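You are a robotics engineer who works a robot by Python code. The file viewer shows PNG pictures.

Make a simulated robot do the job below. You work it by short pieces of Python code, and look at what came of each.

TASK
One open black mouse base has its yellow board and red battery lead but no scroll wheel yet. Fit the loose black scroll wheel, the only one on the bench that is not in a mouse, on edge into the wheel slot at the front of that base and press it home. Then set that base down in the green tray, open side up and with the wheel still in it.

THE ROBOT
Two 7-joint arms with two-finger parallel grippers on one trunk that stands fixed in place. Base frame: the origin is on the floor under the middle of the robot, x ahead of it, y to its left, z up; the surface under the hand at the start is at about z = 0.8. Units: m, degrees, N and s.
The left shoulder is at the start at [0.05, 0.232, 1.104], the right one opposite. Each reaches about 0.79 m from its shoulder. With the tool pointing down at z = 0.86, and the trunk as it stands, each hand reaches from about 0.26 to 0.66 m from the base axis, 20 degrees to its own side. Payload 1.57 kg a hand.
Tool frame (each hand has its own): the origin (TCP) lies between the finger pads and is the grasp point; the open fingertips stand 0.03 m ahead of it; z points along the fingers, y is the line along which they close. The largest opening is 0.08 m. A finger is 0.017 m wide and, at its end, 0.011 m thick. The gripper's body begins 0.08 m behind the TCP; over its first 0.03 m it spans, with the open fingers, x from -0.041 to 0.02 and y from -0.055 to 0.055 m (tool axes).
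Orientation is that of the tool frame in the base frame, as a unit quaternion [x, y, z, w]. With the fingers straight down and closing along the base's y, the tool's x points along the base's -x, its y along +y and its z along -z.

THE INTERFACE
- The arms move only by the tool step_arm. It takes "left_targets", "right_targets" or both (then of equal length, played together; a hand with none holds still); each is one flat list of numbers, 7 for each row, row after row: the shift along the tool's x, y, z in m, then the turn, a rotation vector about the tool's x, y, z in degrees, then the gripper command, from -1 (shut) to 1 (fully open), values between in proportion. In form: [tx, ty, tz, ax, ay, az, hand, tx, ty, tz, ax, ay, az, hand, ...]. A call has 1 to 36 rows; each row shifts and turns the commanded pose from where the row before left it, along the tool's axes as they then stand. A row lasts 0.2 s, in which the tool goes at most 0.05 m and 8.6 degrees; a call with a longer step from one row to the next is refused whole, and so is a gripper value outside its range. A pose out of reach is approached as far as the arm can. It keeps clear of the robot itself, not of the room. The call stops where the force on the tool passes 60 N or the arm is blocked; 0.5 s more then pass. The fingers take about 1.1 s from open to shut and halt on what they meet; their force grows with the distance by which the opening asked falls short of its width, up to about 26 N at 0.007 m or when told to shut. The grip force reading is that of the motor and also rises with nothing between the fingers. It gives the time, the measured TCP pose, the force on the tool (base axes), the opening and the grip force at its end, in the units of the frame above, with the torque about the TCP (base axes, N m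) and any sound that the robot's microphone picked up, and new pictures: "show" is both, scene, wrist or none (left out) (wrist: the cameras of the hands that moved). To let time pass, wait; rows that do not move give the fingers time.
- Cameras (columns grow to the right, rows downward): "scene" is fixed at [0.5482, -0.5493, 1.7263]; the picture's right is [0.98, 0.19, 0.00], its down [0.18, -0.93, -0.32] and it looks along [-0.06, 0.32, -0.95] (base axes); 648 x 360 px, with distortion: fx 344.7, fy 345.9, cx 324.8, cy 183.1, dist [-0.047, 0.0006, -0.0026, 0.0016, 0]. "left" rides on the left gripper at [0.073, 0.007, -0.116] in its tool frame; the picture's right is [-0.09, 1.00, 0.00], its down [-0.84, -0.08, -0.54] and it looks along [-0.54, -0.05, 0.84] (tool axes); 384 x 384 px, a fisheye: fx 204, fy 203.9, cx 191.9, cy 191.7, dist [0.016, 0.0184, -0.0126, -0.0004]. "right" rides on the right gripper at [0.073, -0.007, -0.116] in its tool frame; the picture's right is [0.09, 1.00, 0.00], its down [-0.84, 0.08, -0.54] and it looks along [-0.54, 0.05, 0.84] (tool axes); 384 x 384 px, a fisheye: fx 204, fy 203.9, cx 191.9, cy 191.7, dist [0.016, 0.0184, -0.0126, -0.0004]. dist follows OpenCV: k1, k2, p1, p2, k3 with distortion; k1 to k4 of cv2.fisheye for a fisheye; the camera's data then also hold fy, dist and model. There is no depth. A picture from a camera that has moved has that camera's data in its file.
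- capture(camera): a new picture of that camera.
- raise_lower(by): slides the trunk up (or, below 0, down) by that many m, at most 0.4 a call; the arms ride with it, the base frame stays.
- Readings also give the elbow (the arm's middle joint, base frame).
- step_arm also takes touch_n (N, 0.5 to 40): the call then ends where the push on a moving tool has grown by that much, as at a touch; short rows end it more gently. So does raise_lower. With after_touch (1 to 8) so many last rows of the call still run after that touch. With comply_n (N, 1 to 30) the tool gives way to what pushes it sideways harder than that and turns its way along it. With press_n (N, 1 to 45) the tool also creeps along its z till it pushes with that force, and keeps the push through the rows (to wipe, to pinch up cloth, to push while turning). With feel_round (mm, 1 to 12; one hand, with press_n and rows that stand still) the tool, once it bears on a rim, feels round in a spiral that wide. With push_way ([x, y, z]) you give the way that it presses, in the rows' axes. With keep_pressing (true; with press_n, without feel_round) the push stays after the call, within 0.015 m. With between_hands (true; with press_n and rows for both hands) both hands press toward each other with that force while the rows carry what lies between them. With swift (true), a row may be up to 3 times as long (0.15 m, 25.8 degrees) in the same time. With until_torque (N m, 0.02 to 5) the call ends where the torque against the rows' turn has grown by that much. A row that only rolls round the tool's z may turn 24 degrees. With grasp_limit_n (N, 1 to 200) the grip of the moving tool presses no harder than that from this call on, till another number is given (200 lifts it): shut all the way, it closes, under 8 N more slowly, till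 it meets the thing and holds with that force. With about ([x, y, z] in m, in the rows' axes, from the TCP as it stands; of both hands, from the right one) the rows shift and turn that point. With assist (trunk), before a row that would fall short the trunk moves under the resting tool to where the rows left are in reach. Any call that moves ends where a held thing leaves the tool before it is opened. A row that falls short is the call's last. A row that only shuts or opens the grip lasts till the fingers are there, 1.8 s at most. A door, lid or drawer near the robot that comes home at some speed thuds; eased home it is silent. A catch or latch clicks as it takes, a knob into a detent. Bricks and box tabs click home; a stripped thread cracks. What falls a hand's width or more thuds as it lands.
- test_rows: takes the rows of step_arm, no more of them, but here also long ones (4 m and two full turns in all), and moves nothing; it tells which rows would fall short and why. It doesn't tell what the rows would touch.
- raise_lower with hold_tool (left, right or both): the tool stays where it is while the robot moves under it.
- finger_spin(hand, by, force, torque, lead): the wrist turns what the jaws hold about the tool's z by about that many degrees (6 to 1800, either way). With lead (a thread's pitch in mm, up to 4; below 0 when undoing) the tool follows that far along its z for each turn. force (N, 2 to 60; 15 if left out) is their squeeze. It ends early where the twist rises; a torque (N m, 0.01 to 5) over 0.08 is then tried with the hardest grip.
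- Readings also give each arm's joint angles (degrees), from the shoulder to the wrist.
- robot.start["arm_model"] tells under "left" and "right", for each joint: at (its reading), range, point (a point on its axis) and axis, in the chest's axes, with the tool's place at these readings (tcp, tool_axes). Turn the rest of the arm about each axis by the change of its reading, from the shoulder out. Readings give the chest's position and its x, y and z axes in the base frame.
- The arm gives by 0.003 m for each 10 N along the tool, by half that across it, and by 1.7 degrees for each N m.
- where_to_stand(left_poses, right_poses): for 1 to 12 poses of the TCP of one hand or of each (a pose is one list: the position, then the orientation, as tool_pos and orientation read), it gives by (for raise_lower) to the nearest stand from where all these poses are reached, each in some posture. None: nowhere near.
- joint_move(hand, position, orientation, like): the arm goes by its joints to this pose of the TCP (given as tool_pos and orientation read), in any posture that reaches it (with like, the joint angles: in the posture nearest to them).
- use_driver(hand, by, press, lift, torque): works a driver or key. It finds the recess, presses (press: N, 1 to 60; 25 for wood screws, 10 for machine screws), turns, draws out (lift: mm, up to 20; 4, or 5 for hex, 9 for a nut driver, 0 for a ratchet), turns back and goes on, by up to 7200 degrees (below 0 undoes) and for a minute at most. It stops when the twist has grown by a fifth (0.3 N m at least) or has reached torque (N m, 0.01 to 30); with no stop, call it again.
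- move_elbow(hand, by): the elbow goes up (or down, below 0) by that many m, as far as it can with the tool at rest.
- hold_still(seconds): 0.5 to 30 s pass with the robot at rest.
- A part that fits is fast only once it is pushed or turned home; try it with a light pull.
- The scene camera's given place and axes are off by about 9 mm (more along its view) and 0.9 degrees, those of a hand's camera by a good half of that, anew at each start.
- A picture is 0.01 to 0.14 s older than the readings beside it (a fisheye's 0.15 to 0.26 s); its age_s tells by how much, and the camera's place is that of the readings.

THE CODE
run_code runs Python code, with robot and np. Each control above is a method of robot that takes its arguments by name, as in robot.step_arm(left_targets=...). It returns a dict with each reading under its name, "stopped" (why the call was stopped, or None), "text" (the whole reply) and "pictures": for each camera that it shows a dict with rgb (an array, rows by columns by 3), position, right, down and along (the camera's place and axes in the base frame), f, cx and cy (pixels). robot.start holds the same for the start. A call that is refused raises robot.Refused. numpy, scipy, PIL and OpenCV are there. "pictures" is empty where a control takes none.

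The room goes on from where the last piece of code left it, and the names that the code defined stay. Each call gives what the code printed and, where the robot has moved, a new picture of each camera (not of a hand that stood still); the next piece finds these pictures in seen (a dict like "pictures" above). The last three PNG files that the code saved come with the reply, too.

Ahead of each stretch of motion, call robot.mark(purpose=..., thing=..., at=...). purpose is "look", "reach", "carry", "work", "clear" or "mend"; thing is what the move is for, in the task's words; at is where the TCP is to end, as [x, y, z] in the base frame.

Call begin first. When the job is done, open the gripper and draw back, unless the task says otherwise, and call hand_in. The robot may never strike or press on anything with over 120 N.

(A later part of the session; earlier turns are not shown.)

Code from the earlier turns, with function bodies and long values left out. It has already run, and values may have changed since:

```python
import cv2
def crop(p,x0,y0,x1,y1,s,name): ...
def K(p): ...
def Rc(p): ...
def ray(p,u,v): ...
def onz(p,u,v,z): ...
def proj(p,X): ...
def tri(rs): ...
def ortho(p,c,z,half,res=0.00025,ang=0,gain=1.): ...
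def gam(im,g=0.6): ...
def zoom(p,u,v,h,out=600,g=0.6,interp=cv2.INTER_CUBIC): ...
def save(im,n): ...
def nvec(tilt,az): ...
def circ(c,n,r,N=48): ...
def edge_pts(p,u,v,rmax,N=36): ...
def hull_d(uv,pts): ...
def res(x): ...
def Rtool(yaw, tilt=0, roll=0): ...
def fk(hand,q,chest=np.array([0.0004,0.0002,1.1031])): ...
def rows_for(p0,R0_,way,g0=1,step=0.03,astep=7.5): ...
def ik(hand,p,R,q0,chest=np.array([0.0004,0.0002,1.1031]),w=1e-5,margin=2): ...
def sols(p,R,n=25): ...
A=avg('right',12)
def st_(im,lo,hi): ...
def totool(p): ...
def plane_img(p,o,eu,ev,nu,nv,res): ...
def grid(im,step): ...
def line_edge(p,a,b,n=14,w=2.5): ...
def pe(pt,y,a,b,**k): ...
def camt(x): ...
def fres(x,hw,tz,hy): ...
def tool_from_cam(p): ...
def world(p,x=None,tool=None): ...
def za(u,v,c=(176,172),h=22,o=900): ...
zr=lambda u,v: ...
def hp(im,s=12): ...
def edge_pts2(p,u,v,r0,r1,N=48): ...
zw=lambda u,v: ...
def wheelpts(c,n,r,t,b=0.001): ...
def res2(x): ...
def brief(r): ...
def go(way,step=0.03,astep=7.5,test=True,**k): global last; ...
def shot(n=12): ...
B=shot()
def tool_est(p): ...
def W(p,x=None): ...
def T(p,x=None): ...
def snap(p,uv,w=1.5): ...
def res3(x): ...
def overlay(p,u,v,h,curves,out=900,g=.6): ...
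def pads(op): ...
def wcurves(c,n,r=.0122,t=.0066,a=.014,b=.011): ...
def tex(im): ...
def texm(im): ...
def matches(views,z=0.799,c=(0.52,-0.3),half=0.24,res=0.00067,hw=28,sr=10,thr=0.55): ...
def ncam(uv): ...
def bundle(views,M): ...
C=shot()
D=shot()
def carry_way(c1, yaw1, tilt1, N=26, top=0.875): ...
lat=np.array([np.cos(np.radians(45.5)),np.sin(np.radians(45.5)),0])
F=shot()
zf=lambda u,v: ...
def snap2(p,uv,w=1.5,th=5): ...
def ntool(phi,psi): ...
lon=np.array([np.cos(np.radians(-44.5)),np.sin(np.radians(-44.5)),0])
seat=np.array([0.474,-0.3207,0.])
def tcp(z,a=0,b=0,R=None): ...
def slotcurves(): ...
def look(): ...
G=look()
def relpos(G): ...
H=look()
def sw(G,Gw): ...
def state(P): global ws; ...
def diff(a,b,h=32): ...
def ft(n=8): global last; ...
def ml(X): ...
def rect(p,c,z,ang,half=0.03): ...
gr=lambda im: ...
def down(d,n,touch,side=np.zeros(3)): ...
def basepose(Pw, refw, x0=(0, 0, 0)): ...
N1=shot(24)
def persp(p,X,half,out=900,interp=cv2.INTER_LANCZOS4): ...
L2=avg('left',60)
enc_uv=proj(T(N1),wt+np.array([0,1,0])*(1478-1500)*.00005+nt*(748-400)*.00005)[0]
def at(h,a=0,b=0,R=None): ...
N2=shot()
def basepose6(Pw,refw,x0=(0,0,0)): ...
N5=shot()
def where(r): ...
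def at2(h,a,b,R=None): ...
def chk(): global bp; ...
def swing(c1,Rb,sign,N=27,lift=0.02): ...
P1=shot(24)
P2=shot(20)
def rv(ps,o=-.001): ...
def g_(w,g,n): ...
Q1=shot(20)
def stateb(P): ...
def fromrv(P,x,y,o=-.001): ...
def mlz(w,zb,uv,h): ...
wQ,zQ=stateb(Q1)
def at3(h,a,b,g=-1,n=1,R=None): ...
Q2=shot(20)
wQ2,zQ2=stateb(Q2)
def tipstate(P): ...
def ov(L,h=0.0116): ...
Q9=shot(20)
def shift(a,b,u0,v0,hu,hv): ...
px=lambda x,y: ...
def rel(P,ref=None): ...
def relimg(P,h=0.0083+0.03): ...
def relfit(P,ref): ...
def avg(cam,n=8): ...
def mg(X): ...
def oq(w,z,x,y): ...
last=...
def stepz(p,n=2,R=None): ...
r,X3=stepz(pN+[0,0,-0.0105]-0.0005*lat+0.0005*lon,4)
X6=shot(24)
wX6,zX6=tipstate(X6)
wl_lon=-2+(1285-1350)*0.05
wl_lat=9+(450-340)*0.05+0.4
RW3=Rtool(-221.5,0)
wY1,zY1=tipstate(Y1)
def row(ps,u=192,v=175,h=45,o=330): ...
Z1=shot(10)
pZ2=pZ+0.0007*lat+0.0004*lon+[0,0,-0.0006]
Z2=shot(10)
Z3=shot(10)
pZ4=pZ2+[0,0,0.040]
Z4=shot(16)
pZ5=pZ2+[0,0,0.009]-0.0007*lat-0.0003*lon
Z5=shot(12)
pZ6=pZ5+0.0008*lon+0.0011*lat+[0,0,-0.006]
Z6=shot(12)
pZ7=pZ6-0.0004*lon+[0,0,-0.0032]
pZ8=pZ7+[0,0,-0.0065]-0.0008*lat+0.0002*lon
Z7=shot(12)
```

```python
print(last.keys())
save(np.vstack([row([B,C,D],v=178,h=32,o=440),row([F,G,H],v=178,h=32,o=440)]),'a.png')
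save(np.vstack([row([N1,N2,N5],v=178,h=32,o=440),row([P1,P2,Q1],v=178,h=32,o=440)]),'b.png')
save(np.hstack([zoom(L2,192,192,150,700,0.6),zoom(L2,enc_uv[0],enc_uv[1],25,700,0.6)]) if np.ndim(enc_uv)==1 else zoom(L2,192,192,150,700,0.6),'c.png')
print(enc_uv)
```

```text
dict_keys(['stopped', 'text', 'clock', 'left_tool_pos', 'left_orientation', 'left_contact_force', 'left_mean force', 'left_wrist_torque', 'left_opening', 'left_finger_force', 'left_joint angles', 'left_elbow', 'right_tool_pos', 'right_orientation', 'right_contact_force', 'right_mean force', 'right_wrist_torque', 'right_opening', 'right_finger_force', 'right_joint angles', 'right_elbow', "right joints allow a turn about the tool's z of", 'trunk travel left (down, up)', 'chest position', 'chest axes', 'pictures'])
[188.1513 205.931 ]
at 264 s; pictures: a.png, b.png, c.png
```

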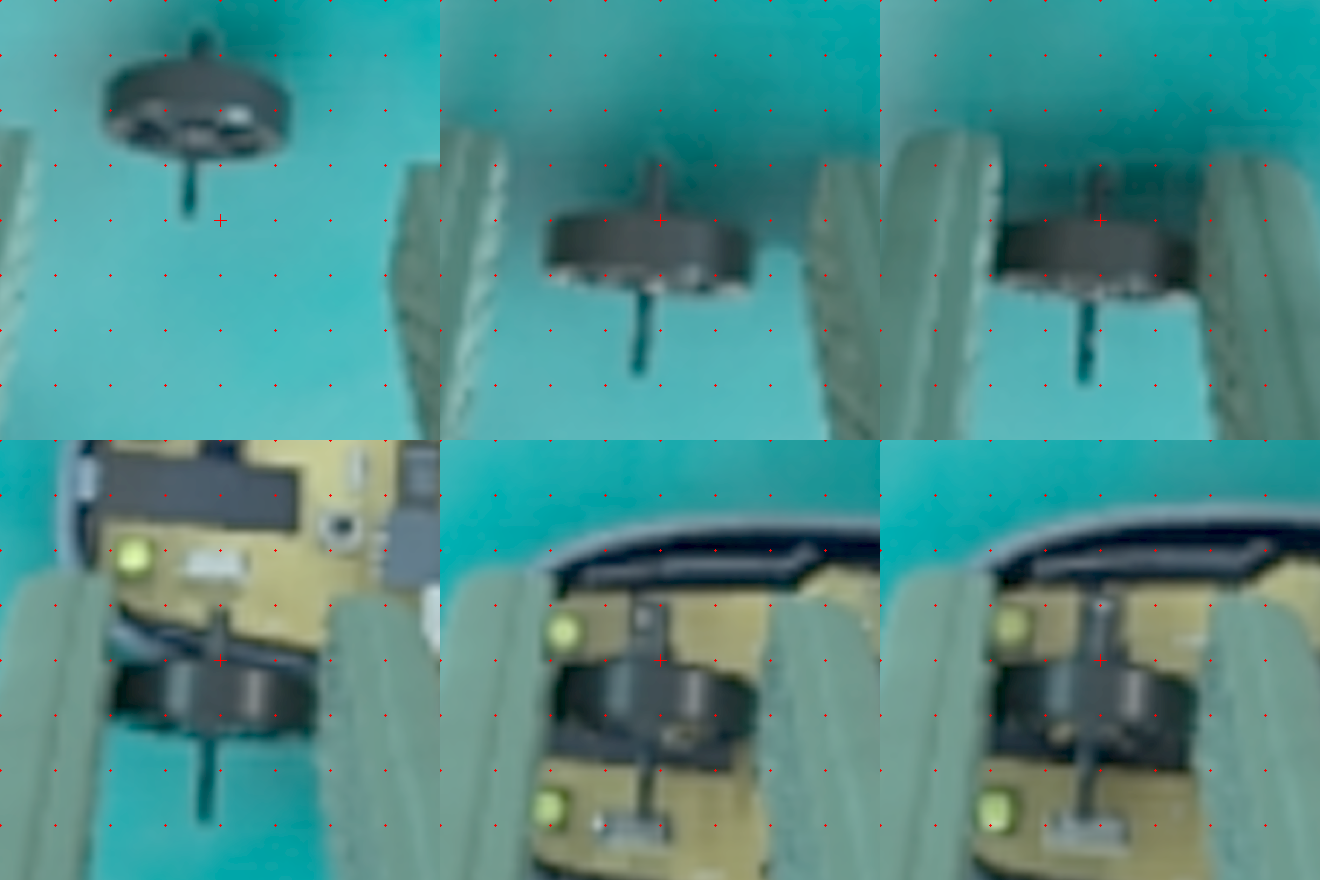

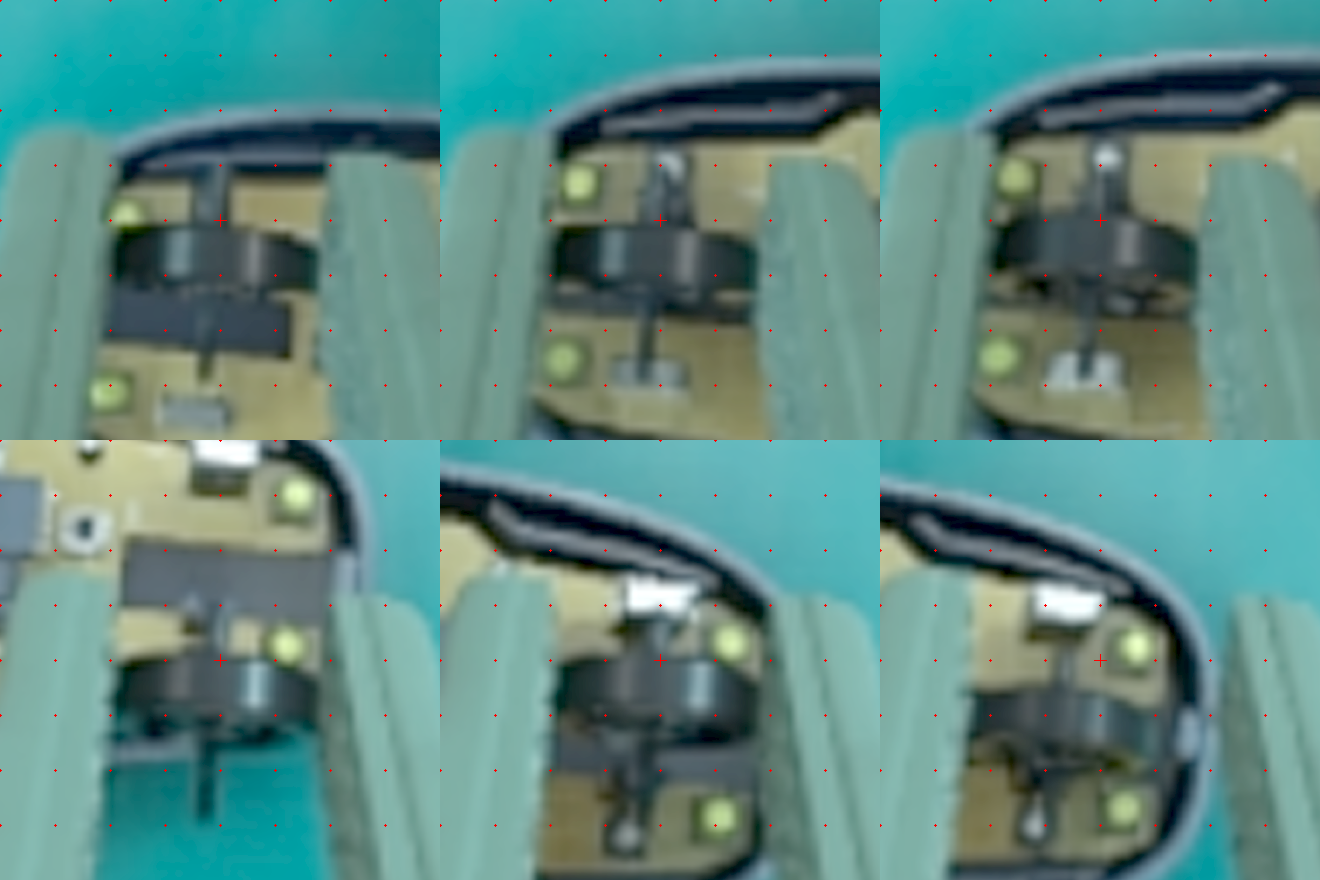

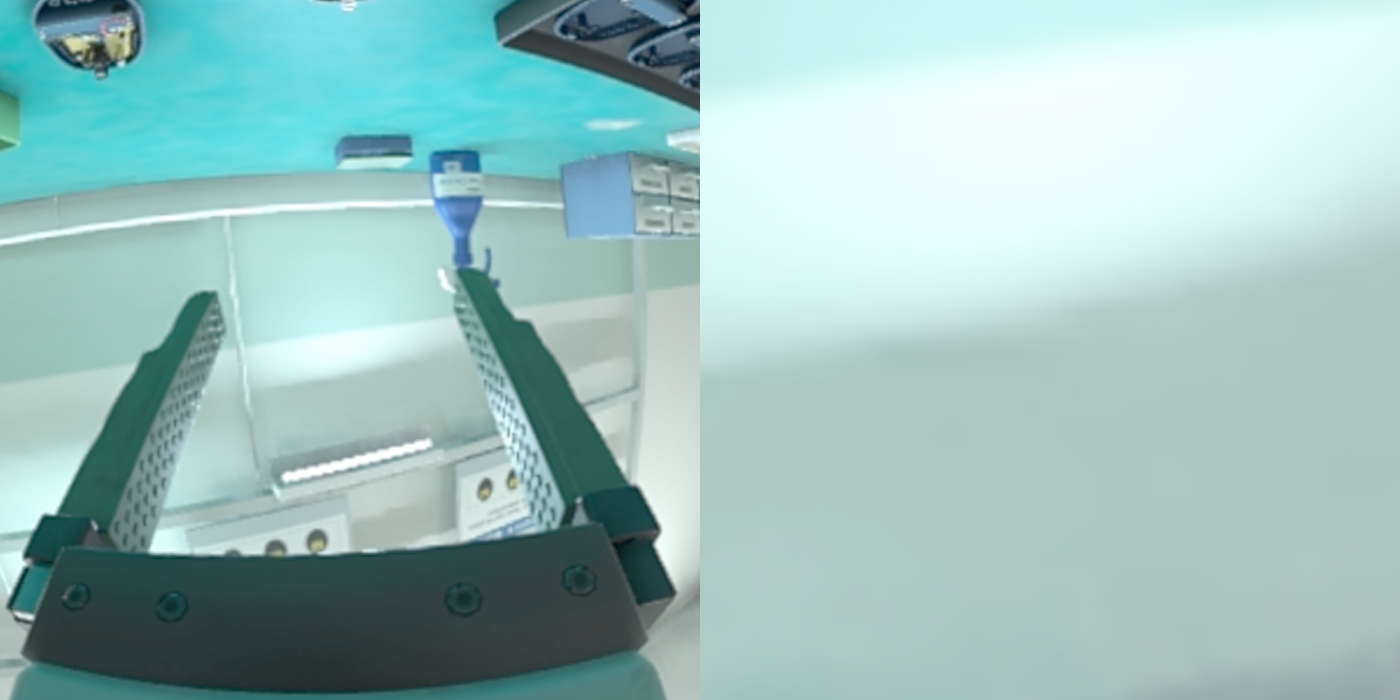

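```python
L3=avg('left',40); S4=avg('scene',40)
save(np.vstack([np.hstack([zoom(L3,80,55,30,660,0.6),zoom(L3,190,22,30,660,0.6)])]),'a.png')
save(np.vstack([np.hstack([zoom(S4,446,197,14,660,0.6),zoom(S4,461,149,14,660,0.6)])]),'b.png')
print(robot.capture(camera='right')['text'])
```

```text
taken
at 264 s; pictures: a.png, b.png
```

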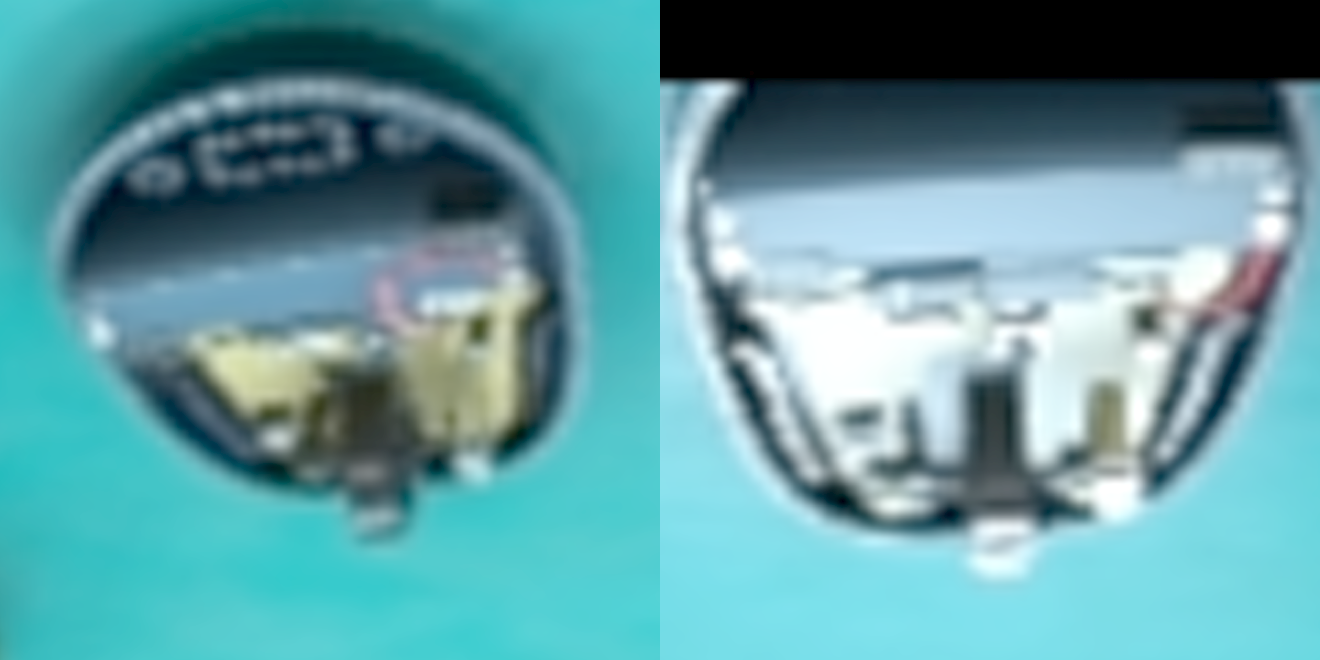

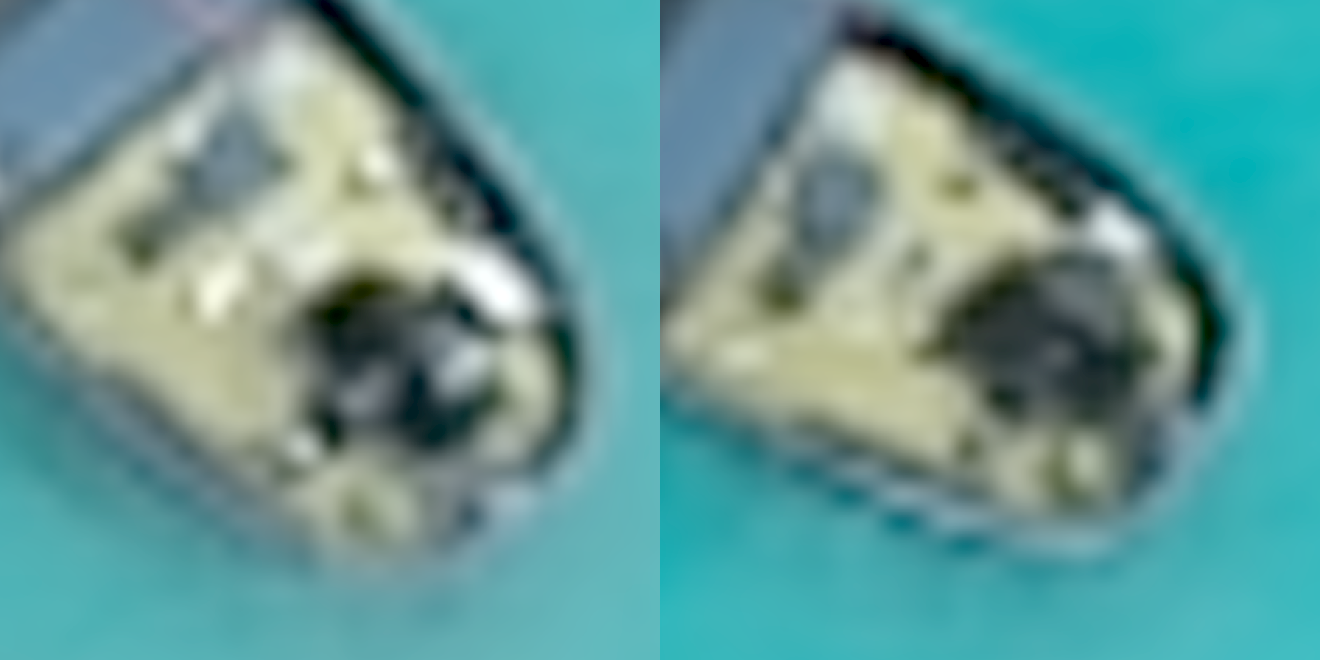

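```python
pZ9=pZ8+[0,0,-0.008]-0.0016*lat+0.0001*lon
r=go([(pZ9,RW3,-1,6),(pZ9,RW3,-1,3)],test=False)
Z8=shot(12);print(relfit(Z8,Q9).round(2))
save(row([Z2,Z6,Z7,Z8],h=40),'a.png')
```

```text
stopped: None | pos [ 0.4811 -0.3064  0.852 ] d_cmd(mm) [ 0.3242  0.8522 18.8   ] rot err [ 0.03 -0.25  0.03]
clock: 265.5
right_contact_force: [-3.2, -1.1, 25.4]
right_mean force: [-2.51, -1.21, 25.73]
right_wrist_torque: [-0.01, 0.13, 0.02]
right_opening: 0.0058
right_finger_force: 26.1
right_joint angles: [88.2, 53.5, -96.6, 89.3, -91.0, 81.7, 77.3]
right_elbow: [0.2422, -0.4576, 1.099]
right joints allow a turn about the tool's z of: [90.0, -250.0]
chest position: [-0.0016, -0.0003, 1.1069]
cam-derived d_cmd [-0.3394  0.6549 15.7351] [ 0.13 -0.26 -0.  ]
[-1.44 -0.38 -0.24  0.1 ]
at 266 s; pictures: scene, a.png
```

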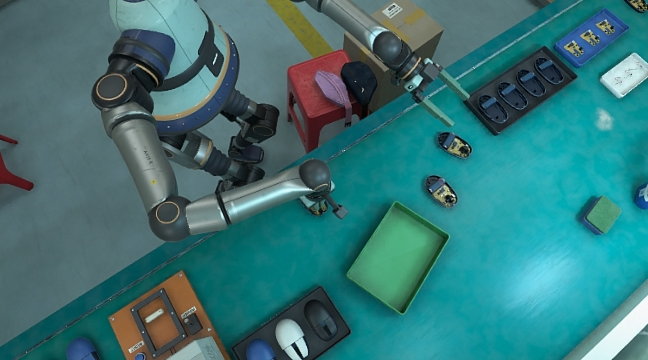

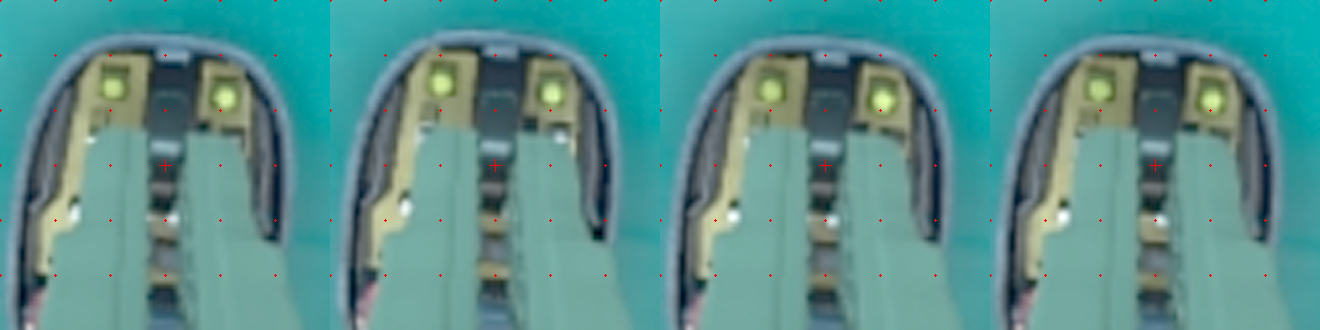

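```python
np.set_printoptions(linewidth=250)
g_=L3['rgb'].astype(float)@[.299,.587,.114]
print('    ',np.arange(174,206))
for v in range(22,46): print(v,g_[v,174:206].round().astype(int))
a=cv2.resize(L3['rgb'][20:48,170:210],None,fx=30,fy=30,interpolation=cv2.INTER_NEAREST)
save(a[::-1,::-1].copy(),'a.png')
a=cv2.resize(gam(L3['rgb'][50:78,66:106],0.6),None,fx=30,fy=30,interpolation=cv2.INTER_LANCZOS4)
save(a[::-1,::-1].copy(),'b.png')
print(L3['position'])
```

```text
[174 175 176 177 178 179 180 181 182 183 184 185 186 187 188 189 190 191 192 193 194 195 196 197 198 199 200 201 202 203 204 205]
22 [254 254 255 255 254 254 254 253 254 254 254 254 253 246 229 215 196 242 238 216 249 251 235 239 236 230 224 220 197 122  63  76]
23 [254 255 255 255 255 254 254 253 252 252 250 248 245 238 225 209 198 242 170 126 217 250 230 226 223 217 213 207 191 156 166 172]
24 [254 254 255 255 254 254 254 252 250 249 243 231 218 207 186 181 219 236 157 106 161 242 222 215 210 207 205 200 191 199 252 254]
25 [253 254 255 254 254 253 252 249 247 244 228 202 192 184 157 150 154 144 109 124 197 228 219 214 211 205 203 199 196 206 235 233]
26 [252 254 254 254 253 252 250 246 244 238 221 202 197 175 108  86  79  67  63 125 220 229 222 218 215 204 197 194 194 212 222 213]
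27 [248 253 253 253 252 251 248 244 240 233 220 209 200 157  65  31  32  28  38 115 223 231 226 224 217 167 118 116 155 224 230 204]
28 [227 252 252 251 249 249 244 237 200 172 204 214 206 154  58  17  22  21  30 109 225 235 229 228 219 139  89  82 124 237 241 176]
29 [192 245 222 180 150 128 147 213 138  97 180 214 207 156  62  18  22  21  21 100 230 237 231 233 225 126  91  87 125 247 247 121]
30 [145 207 162  84  56  58 118 206 124  70 153 207 203 158  64  19  23  22  20 103 238 239 233 236 231 115  84  92 128 247 245 114]
31 [ 94 170 186 130 117 135 171 199 117  55 123 194 195 159  70  23  24  24  21  95 225 238 234 234 229 108  82  97 129 234 189  74]
32 [ 72 135 202 177 156 161 192 216 151  64 108 181 182 144  59  22  26  25  21  92 219 238 216 181 168  98  80  98 124 202 126  64]
33 [ 88  85 163 216 232 207 189 195 131  51  86 166 167 131  55  24  28  28  23  82 200 229 167  82  59  59  89 111 119 135  70  91]
34 [132  76 146 229 209 129  76  74  48  27  48  95 100  83  43  29  31  31  28  62 142 159 110  45  45  78 131 153 161 160  79  69]
35 [170 104  96 167 174 114  71  51  48  71  69  50  45  43  35  33  36  37  37  40  65  74  80  99 117 135 124 120 129 165  87  34]
36 [ 71  42  29  67 116 163 155 118 126 170 167 111  89  78  48  43  51  53  53  48  43  72 130 162 142 162 235 252 253 241 120  42]
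37 [ 25   8   7  16  64 127 153 164 163 139 111  76  67  63  51  50  54  53  52  47  30  33  65 116 205 225 253 254 253 230 126 100]
38 [100  43  15   8  29 100 189 239 221 185 145  75  28  25  39  43  36  35  36  38  32  18  19  37  80 115 221 252 250 237 190 169]
39 [185 119  77  57  33  35  83 112  94  74  57  23   6  13  43  82 101 102 103 101  65  28  49  58  58  85 176 228 229 204 179 170]
40 [180 177 168 149 116  87  74  67  55  45  43  46  54  61 102 192 232 234 230 216 140  94 138 158 166 172 176 182 179 173 170 170]
41 [170 172 174 177 188 198 195 180 162 144 137 139 149 155 161 203 204 179 169 182 182 182 180 177 175 176 173 172 171 171 171 169]
42 [169 169 171 172 177 181 183 181 180 179 180 179 179 174 177 194 175 173 195 220 207 181 172 170 168 168 169 169 170 169 168 167]
43 [167 167 167 167 169 171 172 174 175 176 176 176 175 177 202 238 242 241 236 219 188 172 169 167 166 165 166 167 167 167 166 165]
44 [167 167 167 168 169 169 170 170 170 171 171 171 171 172 180 204 227 227 223 209 176 171 170 168 167 167 167 168 167 167 166 166]
45 [166 168 168 170 170 170 170 169 169 169 170 170 171 172 170 171 178 177 175 174 172 172 171 169 167 167 167 167 167 167 166 166]
[0.6426 0.0203 0.9661]
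at 266 s; pictures: a.png, b.png
```

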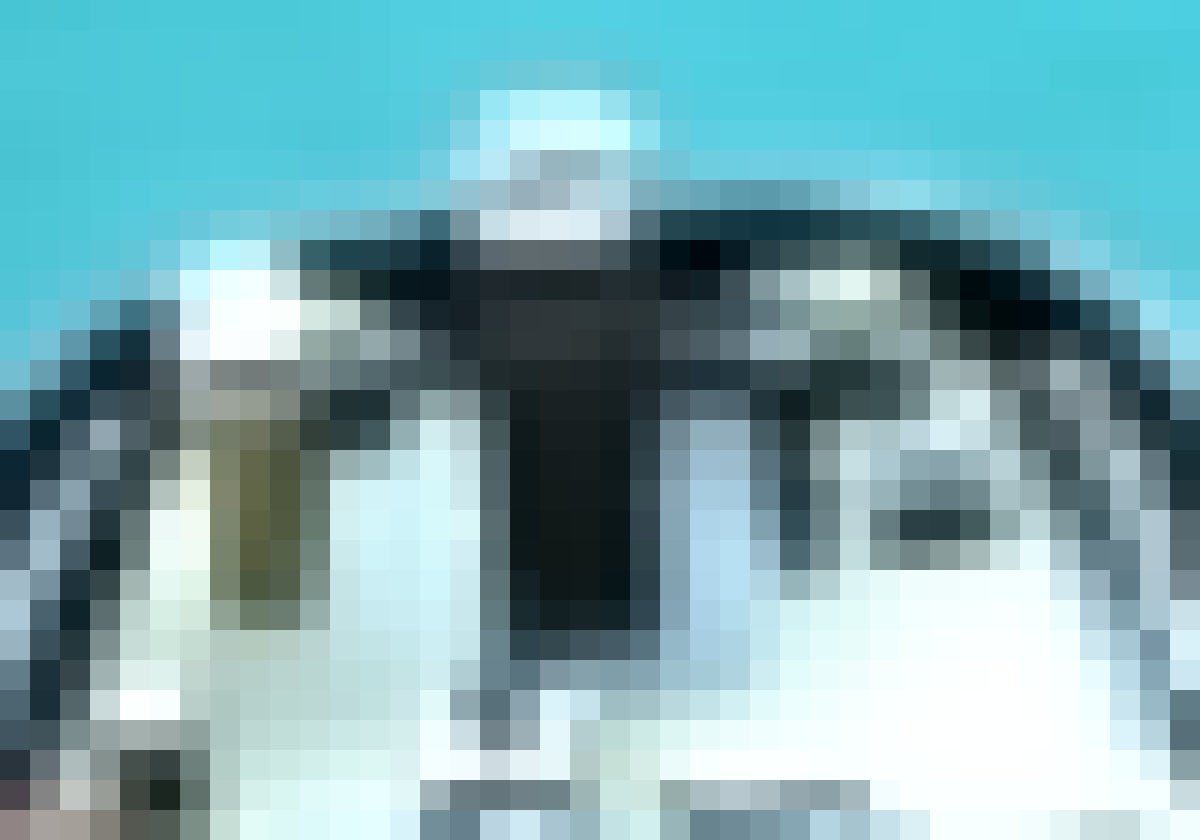

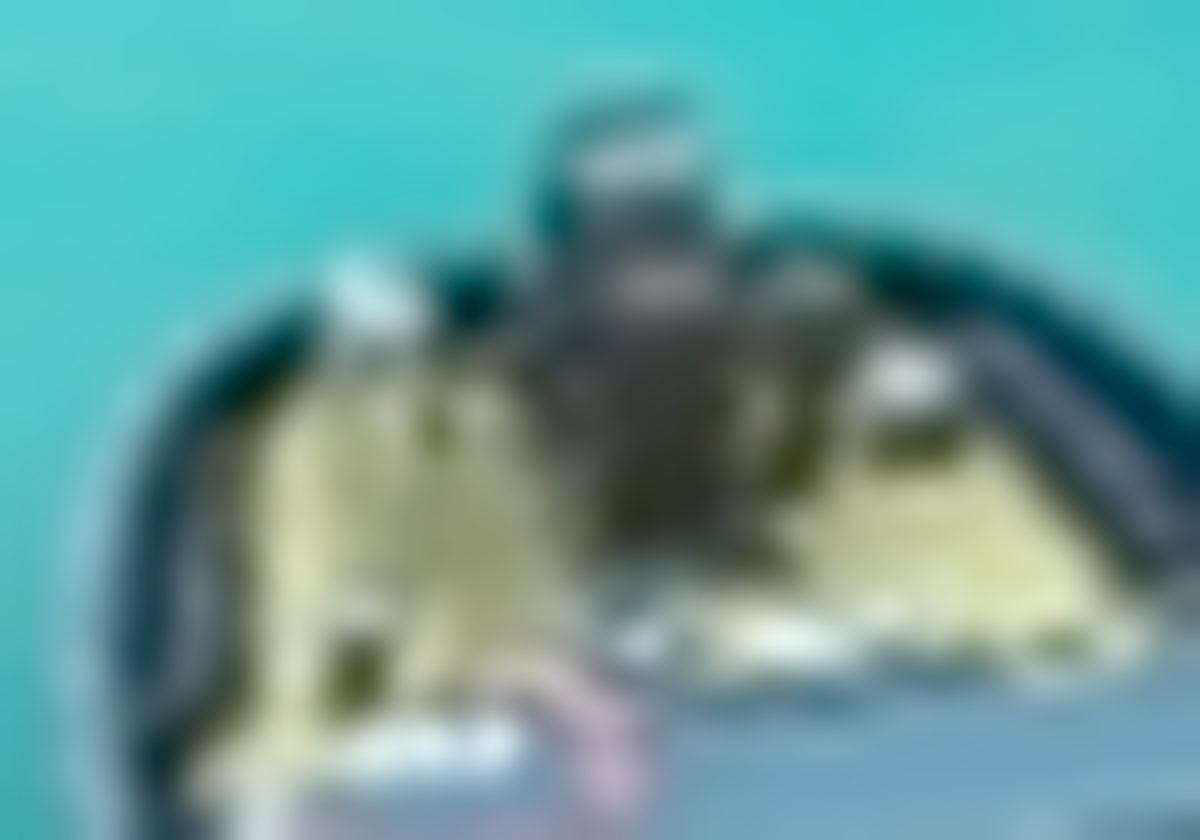

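```python
print(zQ,zQ2,zX6,zY1, wl_lon,wl_lat)
def tick(p,u,v,h,o=660,g=0.5):
    im=zoom(p,u,v,h,o,g,cv2.INTER_LANCZOS4).copy()
    for k in range(int(np.ceil(u-h)),int(u+h)+1):
        if k%5==0:
            x=int((k-u+h)/(2*h)*o);cv2.line(im,(x,0),(x,8),(255,0,0),1);cv2.putText(im,str(k),(x-12,20),0,.35,(255,255,0))
            for j in range(int(np.ceil(v-h)),int(v+h)+1):
                if j%5==0: cv2.circle(im,(x,int((j-v+h)/(2*h)*o)),1,(255,0,0),-1)
    for j in range(int(np.ceil(v-h)),int(v+h)+1):
        if j%5==0:
            y=int((j-v+h)/(2*h)*o);cv2.putText(im,str(j),(0,y+4),0,.35,(255,255,0))
    return im
save(np.hstack([tick(Q1,187,185,24),tick(Q2,190,167,24)]),'a.png')
```

```text
0.7989240985583101 0.7987961103789563 0.7990649981918599 0.7990154622551552 -5.25 14.9
at 266 s; pictures: a.png
```

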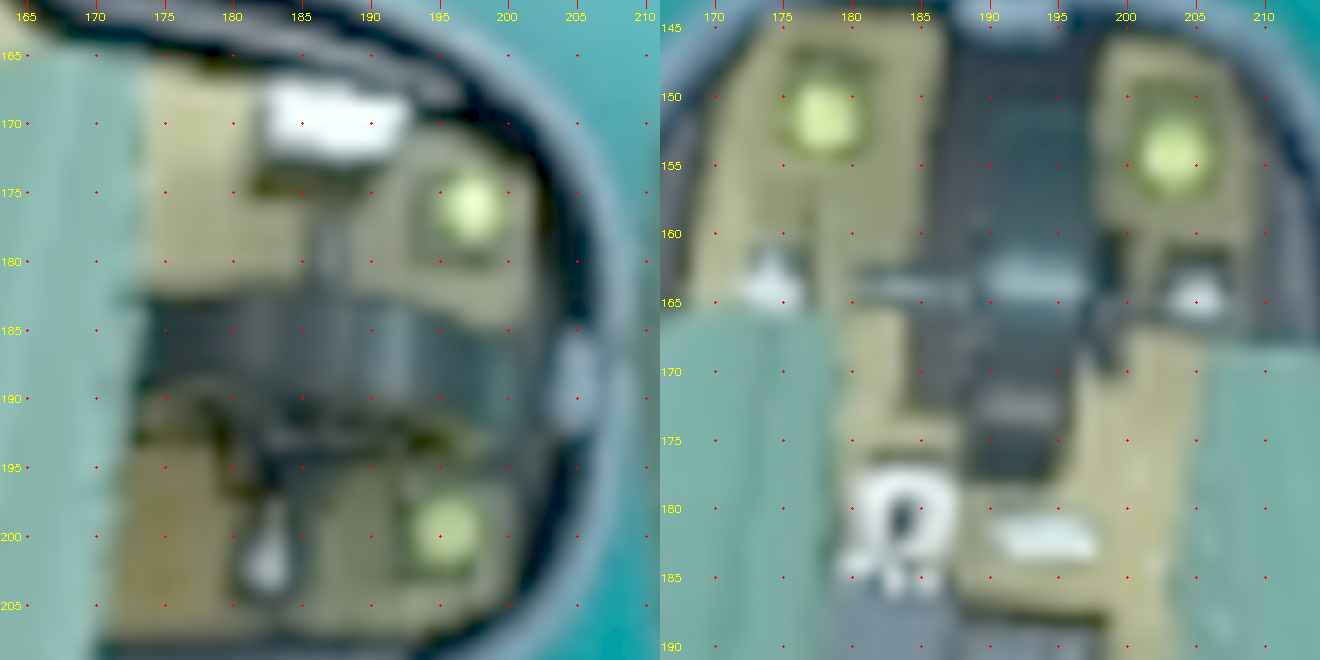

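```python
def T2(a,b): 
    X,e=tri([ray(wQ,*a),ray(wQ2,*b)]);m=ml(X);m[2]-=1.35;return m.round(1),e
print('swE',T2((197.4,176.2),(178,151.5)));print('swP',T2((195.5,199.7),(203.4,154.3)))
print('mid sw',T2((182.6,202),(205,164.7)))
print('tab',T2((205,189),(191.3,144.8)))
print('thick tip',T2((187.3,175.6),(180.2,163.5)))
def ovl(h,lo,la):
    c=seat+lo/1000*lon+la/1000*lat+[0,0,0.79885+h/1000]
    cv=wcurves(c,-lat)
    return np.hstack([overlay(wQ,187,185,24,cv,440,.5),overlay(wQ2,190,167,24,cv,440,.5)])
ims=[]
for h in (14.5,17.5):
    X=onz(wQ2,192.9,164.5,0.79885+h/1000);m=ml(X);print(h,m)
    ims.append(ovl(h,m[0],m[1]))
save(np.vstack(ims),'a.png')
print({k:(ml(v)-[0,0,1.3]).round(1) for k,v in X3.items()})
```

```text
swE (array([ 7.7, 18.7, 10.5]), [0.0, 0.0])
swP (array([ 7.3, -3.6, 10.8]), [0.0001, 0.0001])
mid sw (array([-3.9, -6.5,  8.2]), [0.0001, 0.0001])
tab (array([15.3,  7.4, 11.1]), [0.0004, 0.0004])
thick tip (array([-2. , 16.4, 14.6]), [0.0006, 0.0006])
14.5 [-1.7521  4.7717 15.85  ]
17.5 [-0.3363  4.9527 18.85  ]
Traceback (most recent call last):
  File "code99", line 16, in <module>
    print({k:(ml(v)-[0,0,1.3]).round(1) for k,v in X3.items()})
              ~~^^^
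  File "code27", line 2, in ml
    def ml(X): return np.array([(X-seat)@lon,(X-seat)@lat,X[2]-0.7975])*1000
                                                          ~^^^
TypeError: 'float' object is not subscriptable
at 266 s; pictures: a.png
```

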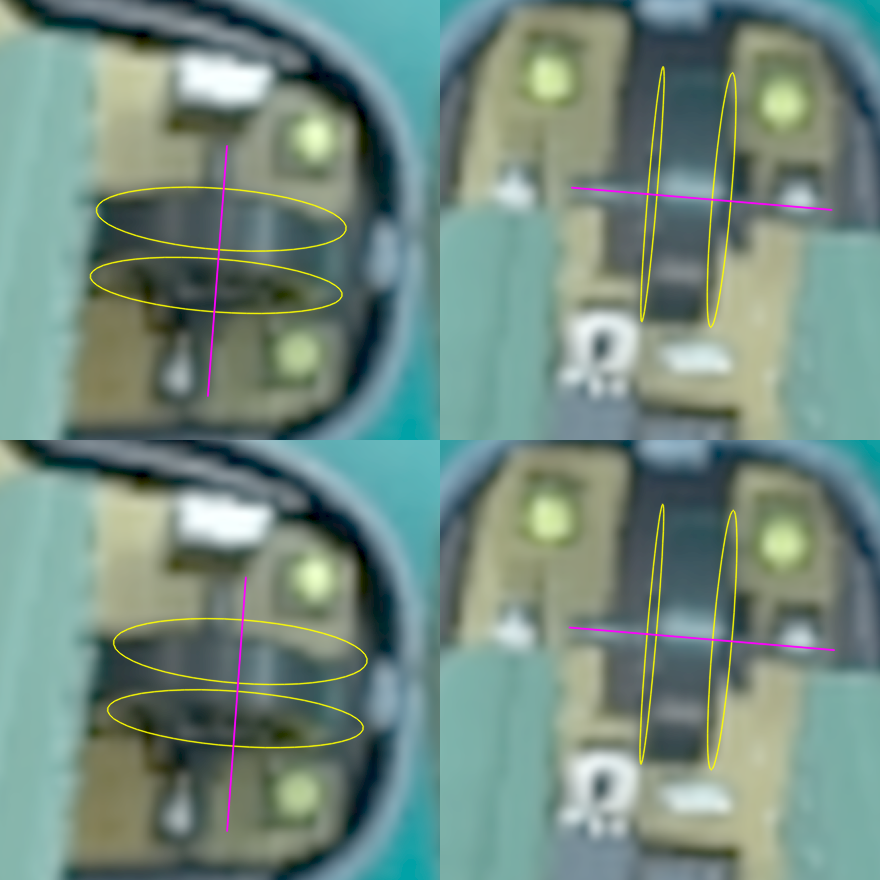

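```python
def around(p,X,h=16,o=440,g=0.45):
    uv=proj(p,X)[0];return tick(p,uv[0],uv[1],h,o,g)
s0=seat+[0,0,0.812]
ims=[around(W(F),s0,20),around(W(D),s0,20),around(W(A),s0,20),around(W(P1),s0+0.005*lat-0.001*lon,20),tick(Z4,191,152,20,440,.45),around(W(B),s0,20)]
save(np.vstack([np.hstack(ims[:3]),np.hstack(ims[3:])]),'a.png')
def stretch(im,lo,hi): return np.clip((im.astype(float)-lo)/(hi-lo)*255,0,255).astype(np.uint8)
uv=proj(W(F),s0-0.007*lat)[0];print(uv)
save(np.hstack([stretch(zoom(F,uv[0],uv[1],10,660,1,cv2.INTER_LANCZOS4),0,130),stretch(zoom(Z4,199,153,10,660,1,cv2.INTER_LANCZOS4),0,130)]),'b.png')
```

```text
[192.3897 144.2646]
at 266 s; pictures: a.png, b.png
```

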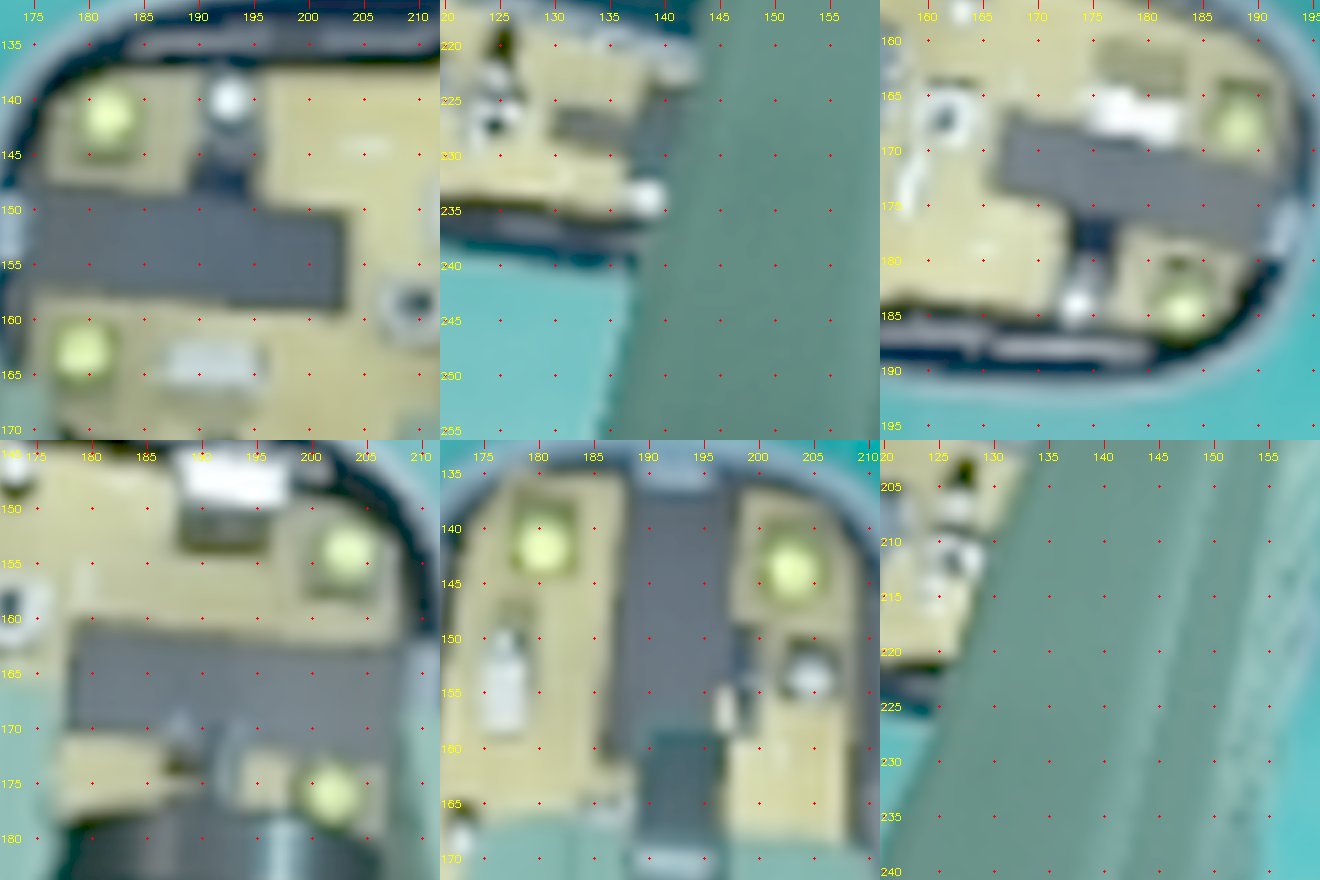

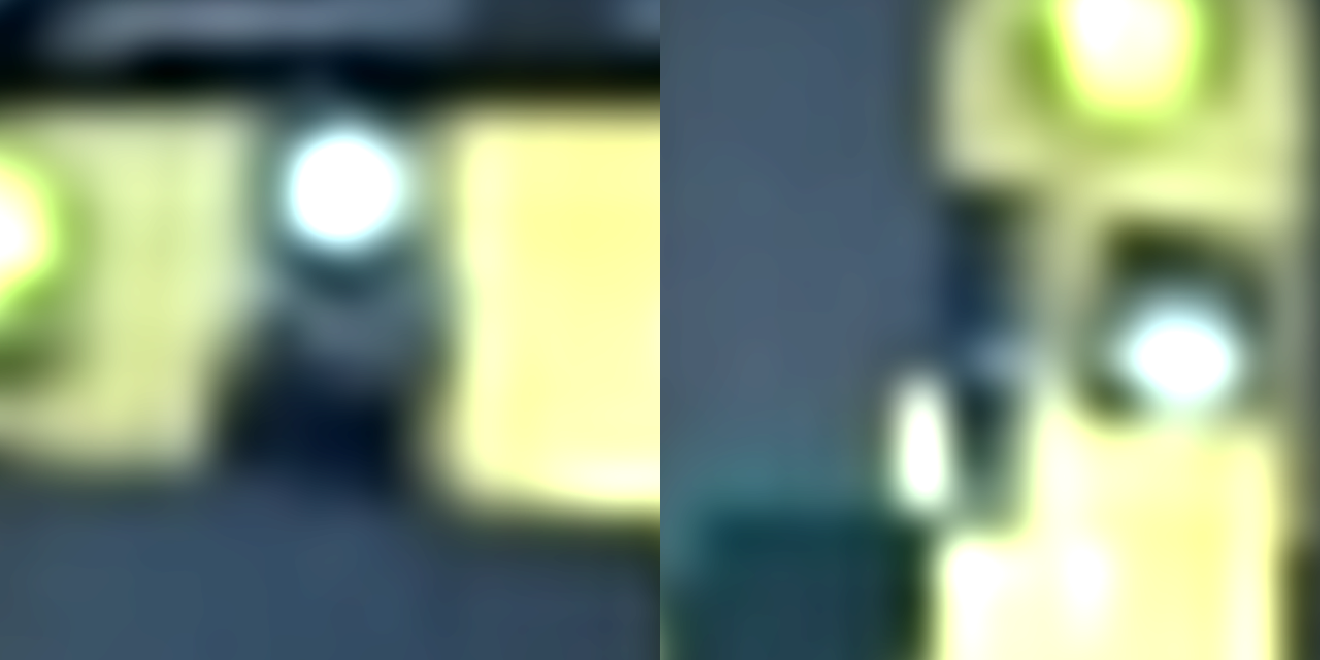

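```python
def blob(p,u,v,r=3):
    g=p['rgb'].astype(float)[...,1]
    for i in range(4):
        U,V=np.meshgrid(np.arange(int(round(u))-r-1,int(round(u))+r+2),np.arange(int(round(v))-r-1,int(round(v))+r+2))
        w=g[V,U];m=(U-u)**2+(V-v)**2<=r*r;w=np.clip(w-(w[m].max()+np.median(w))/2,0,None)*m
        u,v=(w*U).sum()/w.sum(),(w*V).sum()/w.sum()
    return u,v
def mz(w,uv,h,zb=0.7989): return ml(onz(w,uv[0],uv[1],zb+h/1000))[:2].round(2)
for nm_,w,p,a,b,m_,wh in [('X6',wX6,X6,(175.8,151.2),(201.1,152.8),(203.5,163.6),(188.3,165.6)),('Q2',wQ2,Q2,(178,151.5),(203.4,154.3),(205,164.7),(192.9,164.5))]:
    print(nm_,mz(w,blob(p,*a),10.6),mz(w,blob(p,*b),10.6),'mid',mz(w,blob(p,*m_,2),8.2),'wheel',mz(w,wh,14.5))
wZ4,zZ4=stateb(Z4)
print('Z4',mz(wZ4,blob(Z4,180.3,141.7),10.6),mz(wZ4,blob(Z4,202.7,143.7),10.6),'mid',mz(wZ4,blob(Z4,204.5,153.6,2),8.2),'enc',mz(wZ4,(176.8,154.5),19),mz(wZ4,(174.7,155),19),mz(wZ4,(178.9,155.3),19),'slot',mz(wZ4,(186.6,150),5.5),mz(wZ4,(197.3,147),5.5),mz(wZ4,(186,161.3),5.5),'post',mz(wZ4,(198.9,156),15))
wF=W(F)
print('F',mz(wF,blob(F,179.3,163.2),10.6),mz(wF,blob(F,181.5,141.6),10.6),'mid',mz(wF,blob(F,192.6,140,2),8.2),'enc',mz(wF,(191,164.2),19),mz(wF,(191,162.3),19),mz(wF,(191,166.3),19),'slot',mz(wF,(198,150),5.5),mz(wF,(198,159.3),5.5),mz(wF,(203.3,155),5.5))
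save(np.hstack([tick(X6,190,165,24),tick(Z1,191,170,24)]),'a.png')
```

```text
X6 [ 5.72 26.45] [6.4  4.14] mid [-4.82  0.4 ] wheel [-5.15 14.34]
Q2 [ 7.6  18.79] [ 7.13 -3.55] mid [-3.96 -6.8 ] wheel [-1.73  4.77]
Z4 [ 5.64 27.17] [6.8 5. ] mid [-4.54  0.93] enc [-4.62 28.99] [-5.41 30.94] [-5.18 26.89] slot [-3.98 19.74] [0.84 9.45] [-16.7   18.63] post [-4.84  7.27]
F [11.07 12.66] [ 10.63 -10.08] mid [ -0.21 -13.45] enc [ 0.21 15.01] [ 0.33 13.18] [ 0.06 17.02] slot [-6.48 -4.18] [-7.09  5.69] [-12.18   0.64]
at 266 s; pictures: a.png
```

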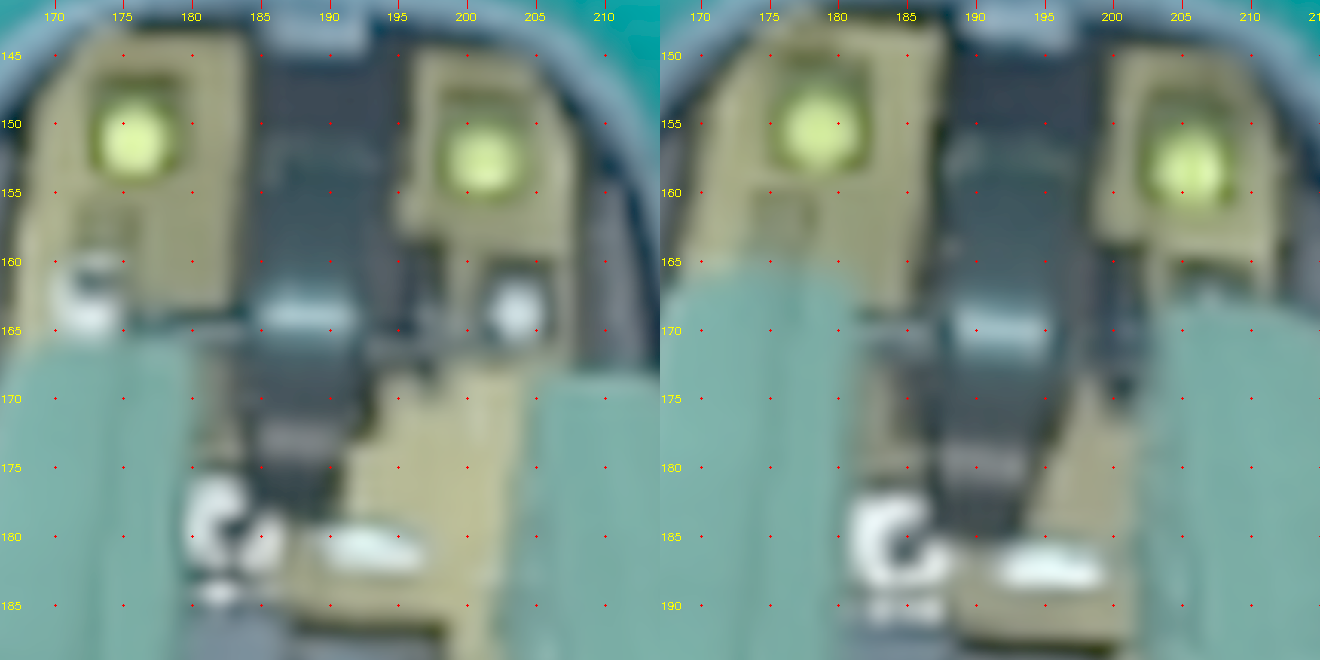

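```python
def rowt(ps,u=191,v=184,h=26,o=440):
    out=[]
    for n_ in ps:
        im=tick(globals()[n_],u,v,h,o,.45);cv2.putText(im,n_,(200,430),0,.7,(255,0,0),2);out.append(im)
    return np.hstack(out)
save(np.vstack([rowt(['H','I1','J']),rowt(['J2','K1','K2'])]),'a.png')
save(np.vstack([rowt(['K3','K4','K5']),rowt(['N2','N3','N4'])]),'b.png')
save(np.vstack([rowt(['N5','O1','O2']),rowt(['O3','P3','P4'])]),'c.png')
```

```text
at 266 s; pictures: a.png, b.png, c.png
```

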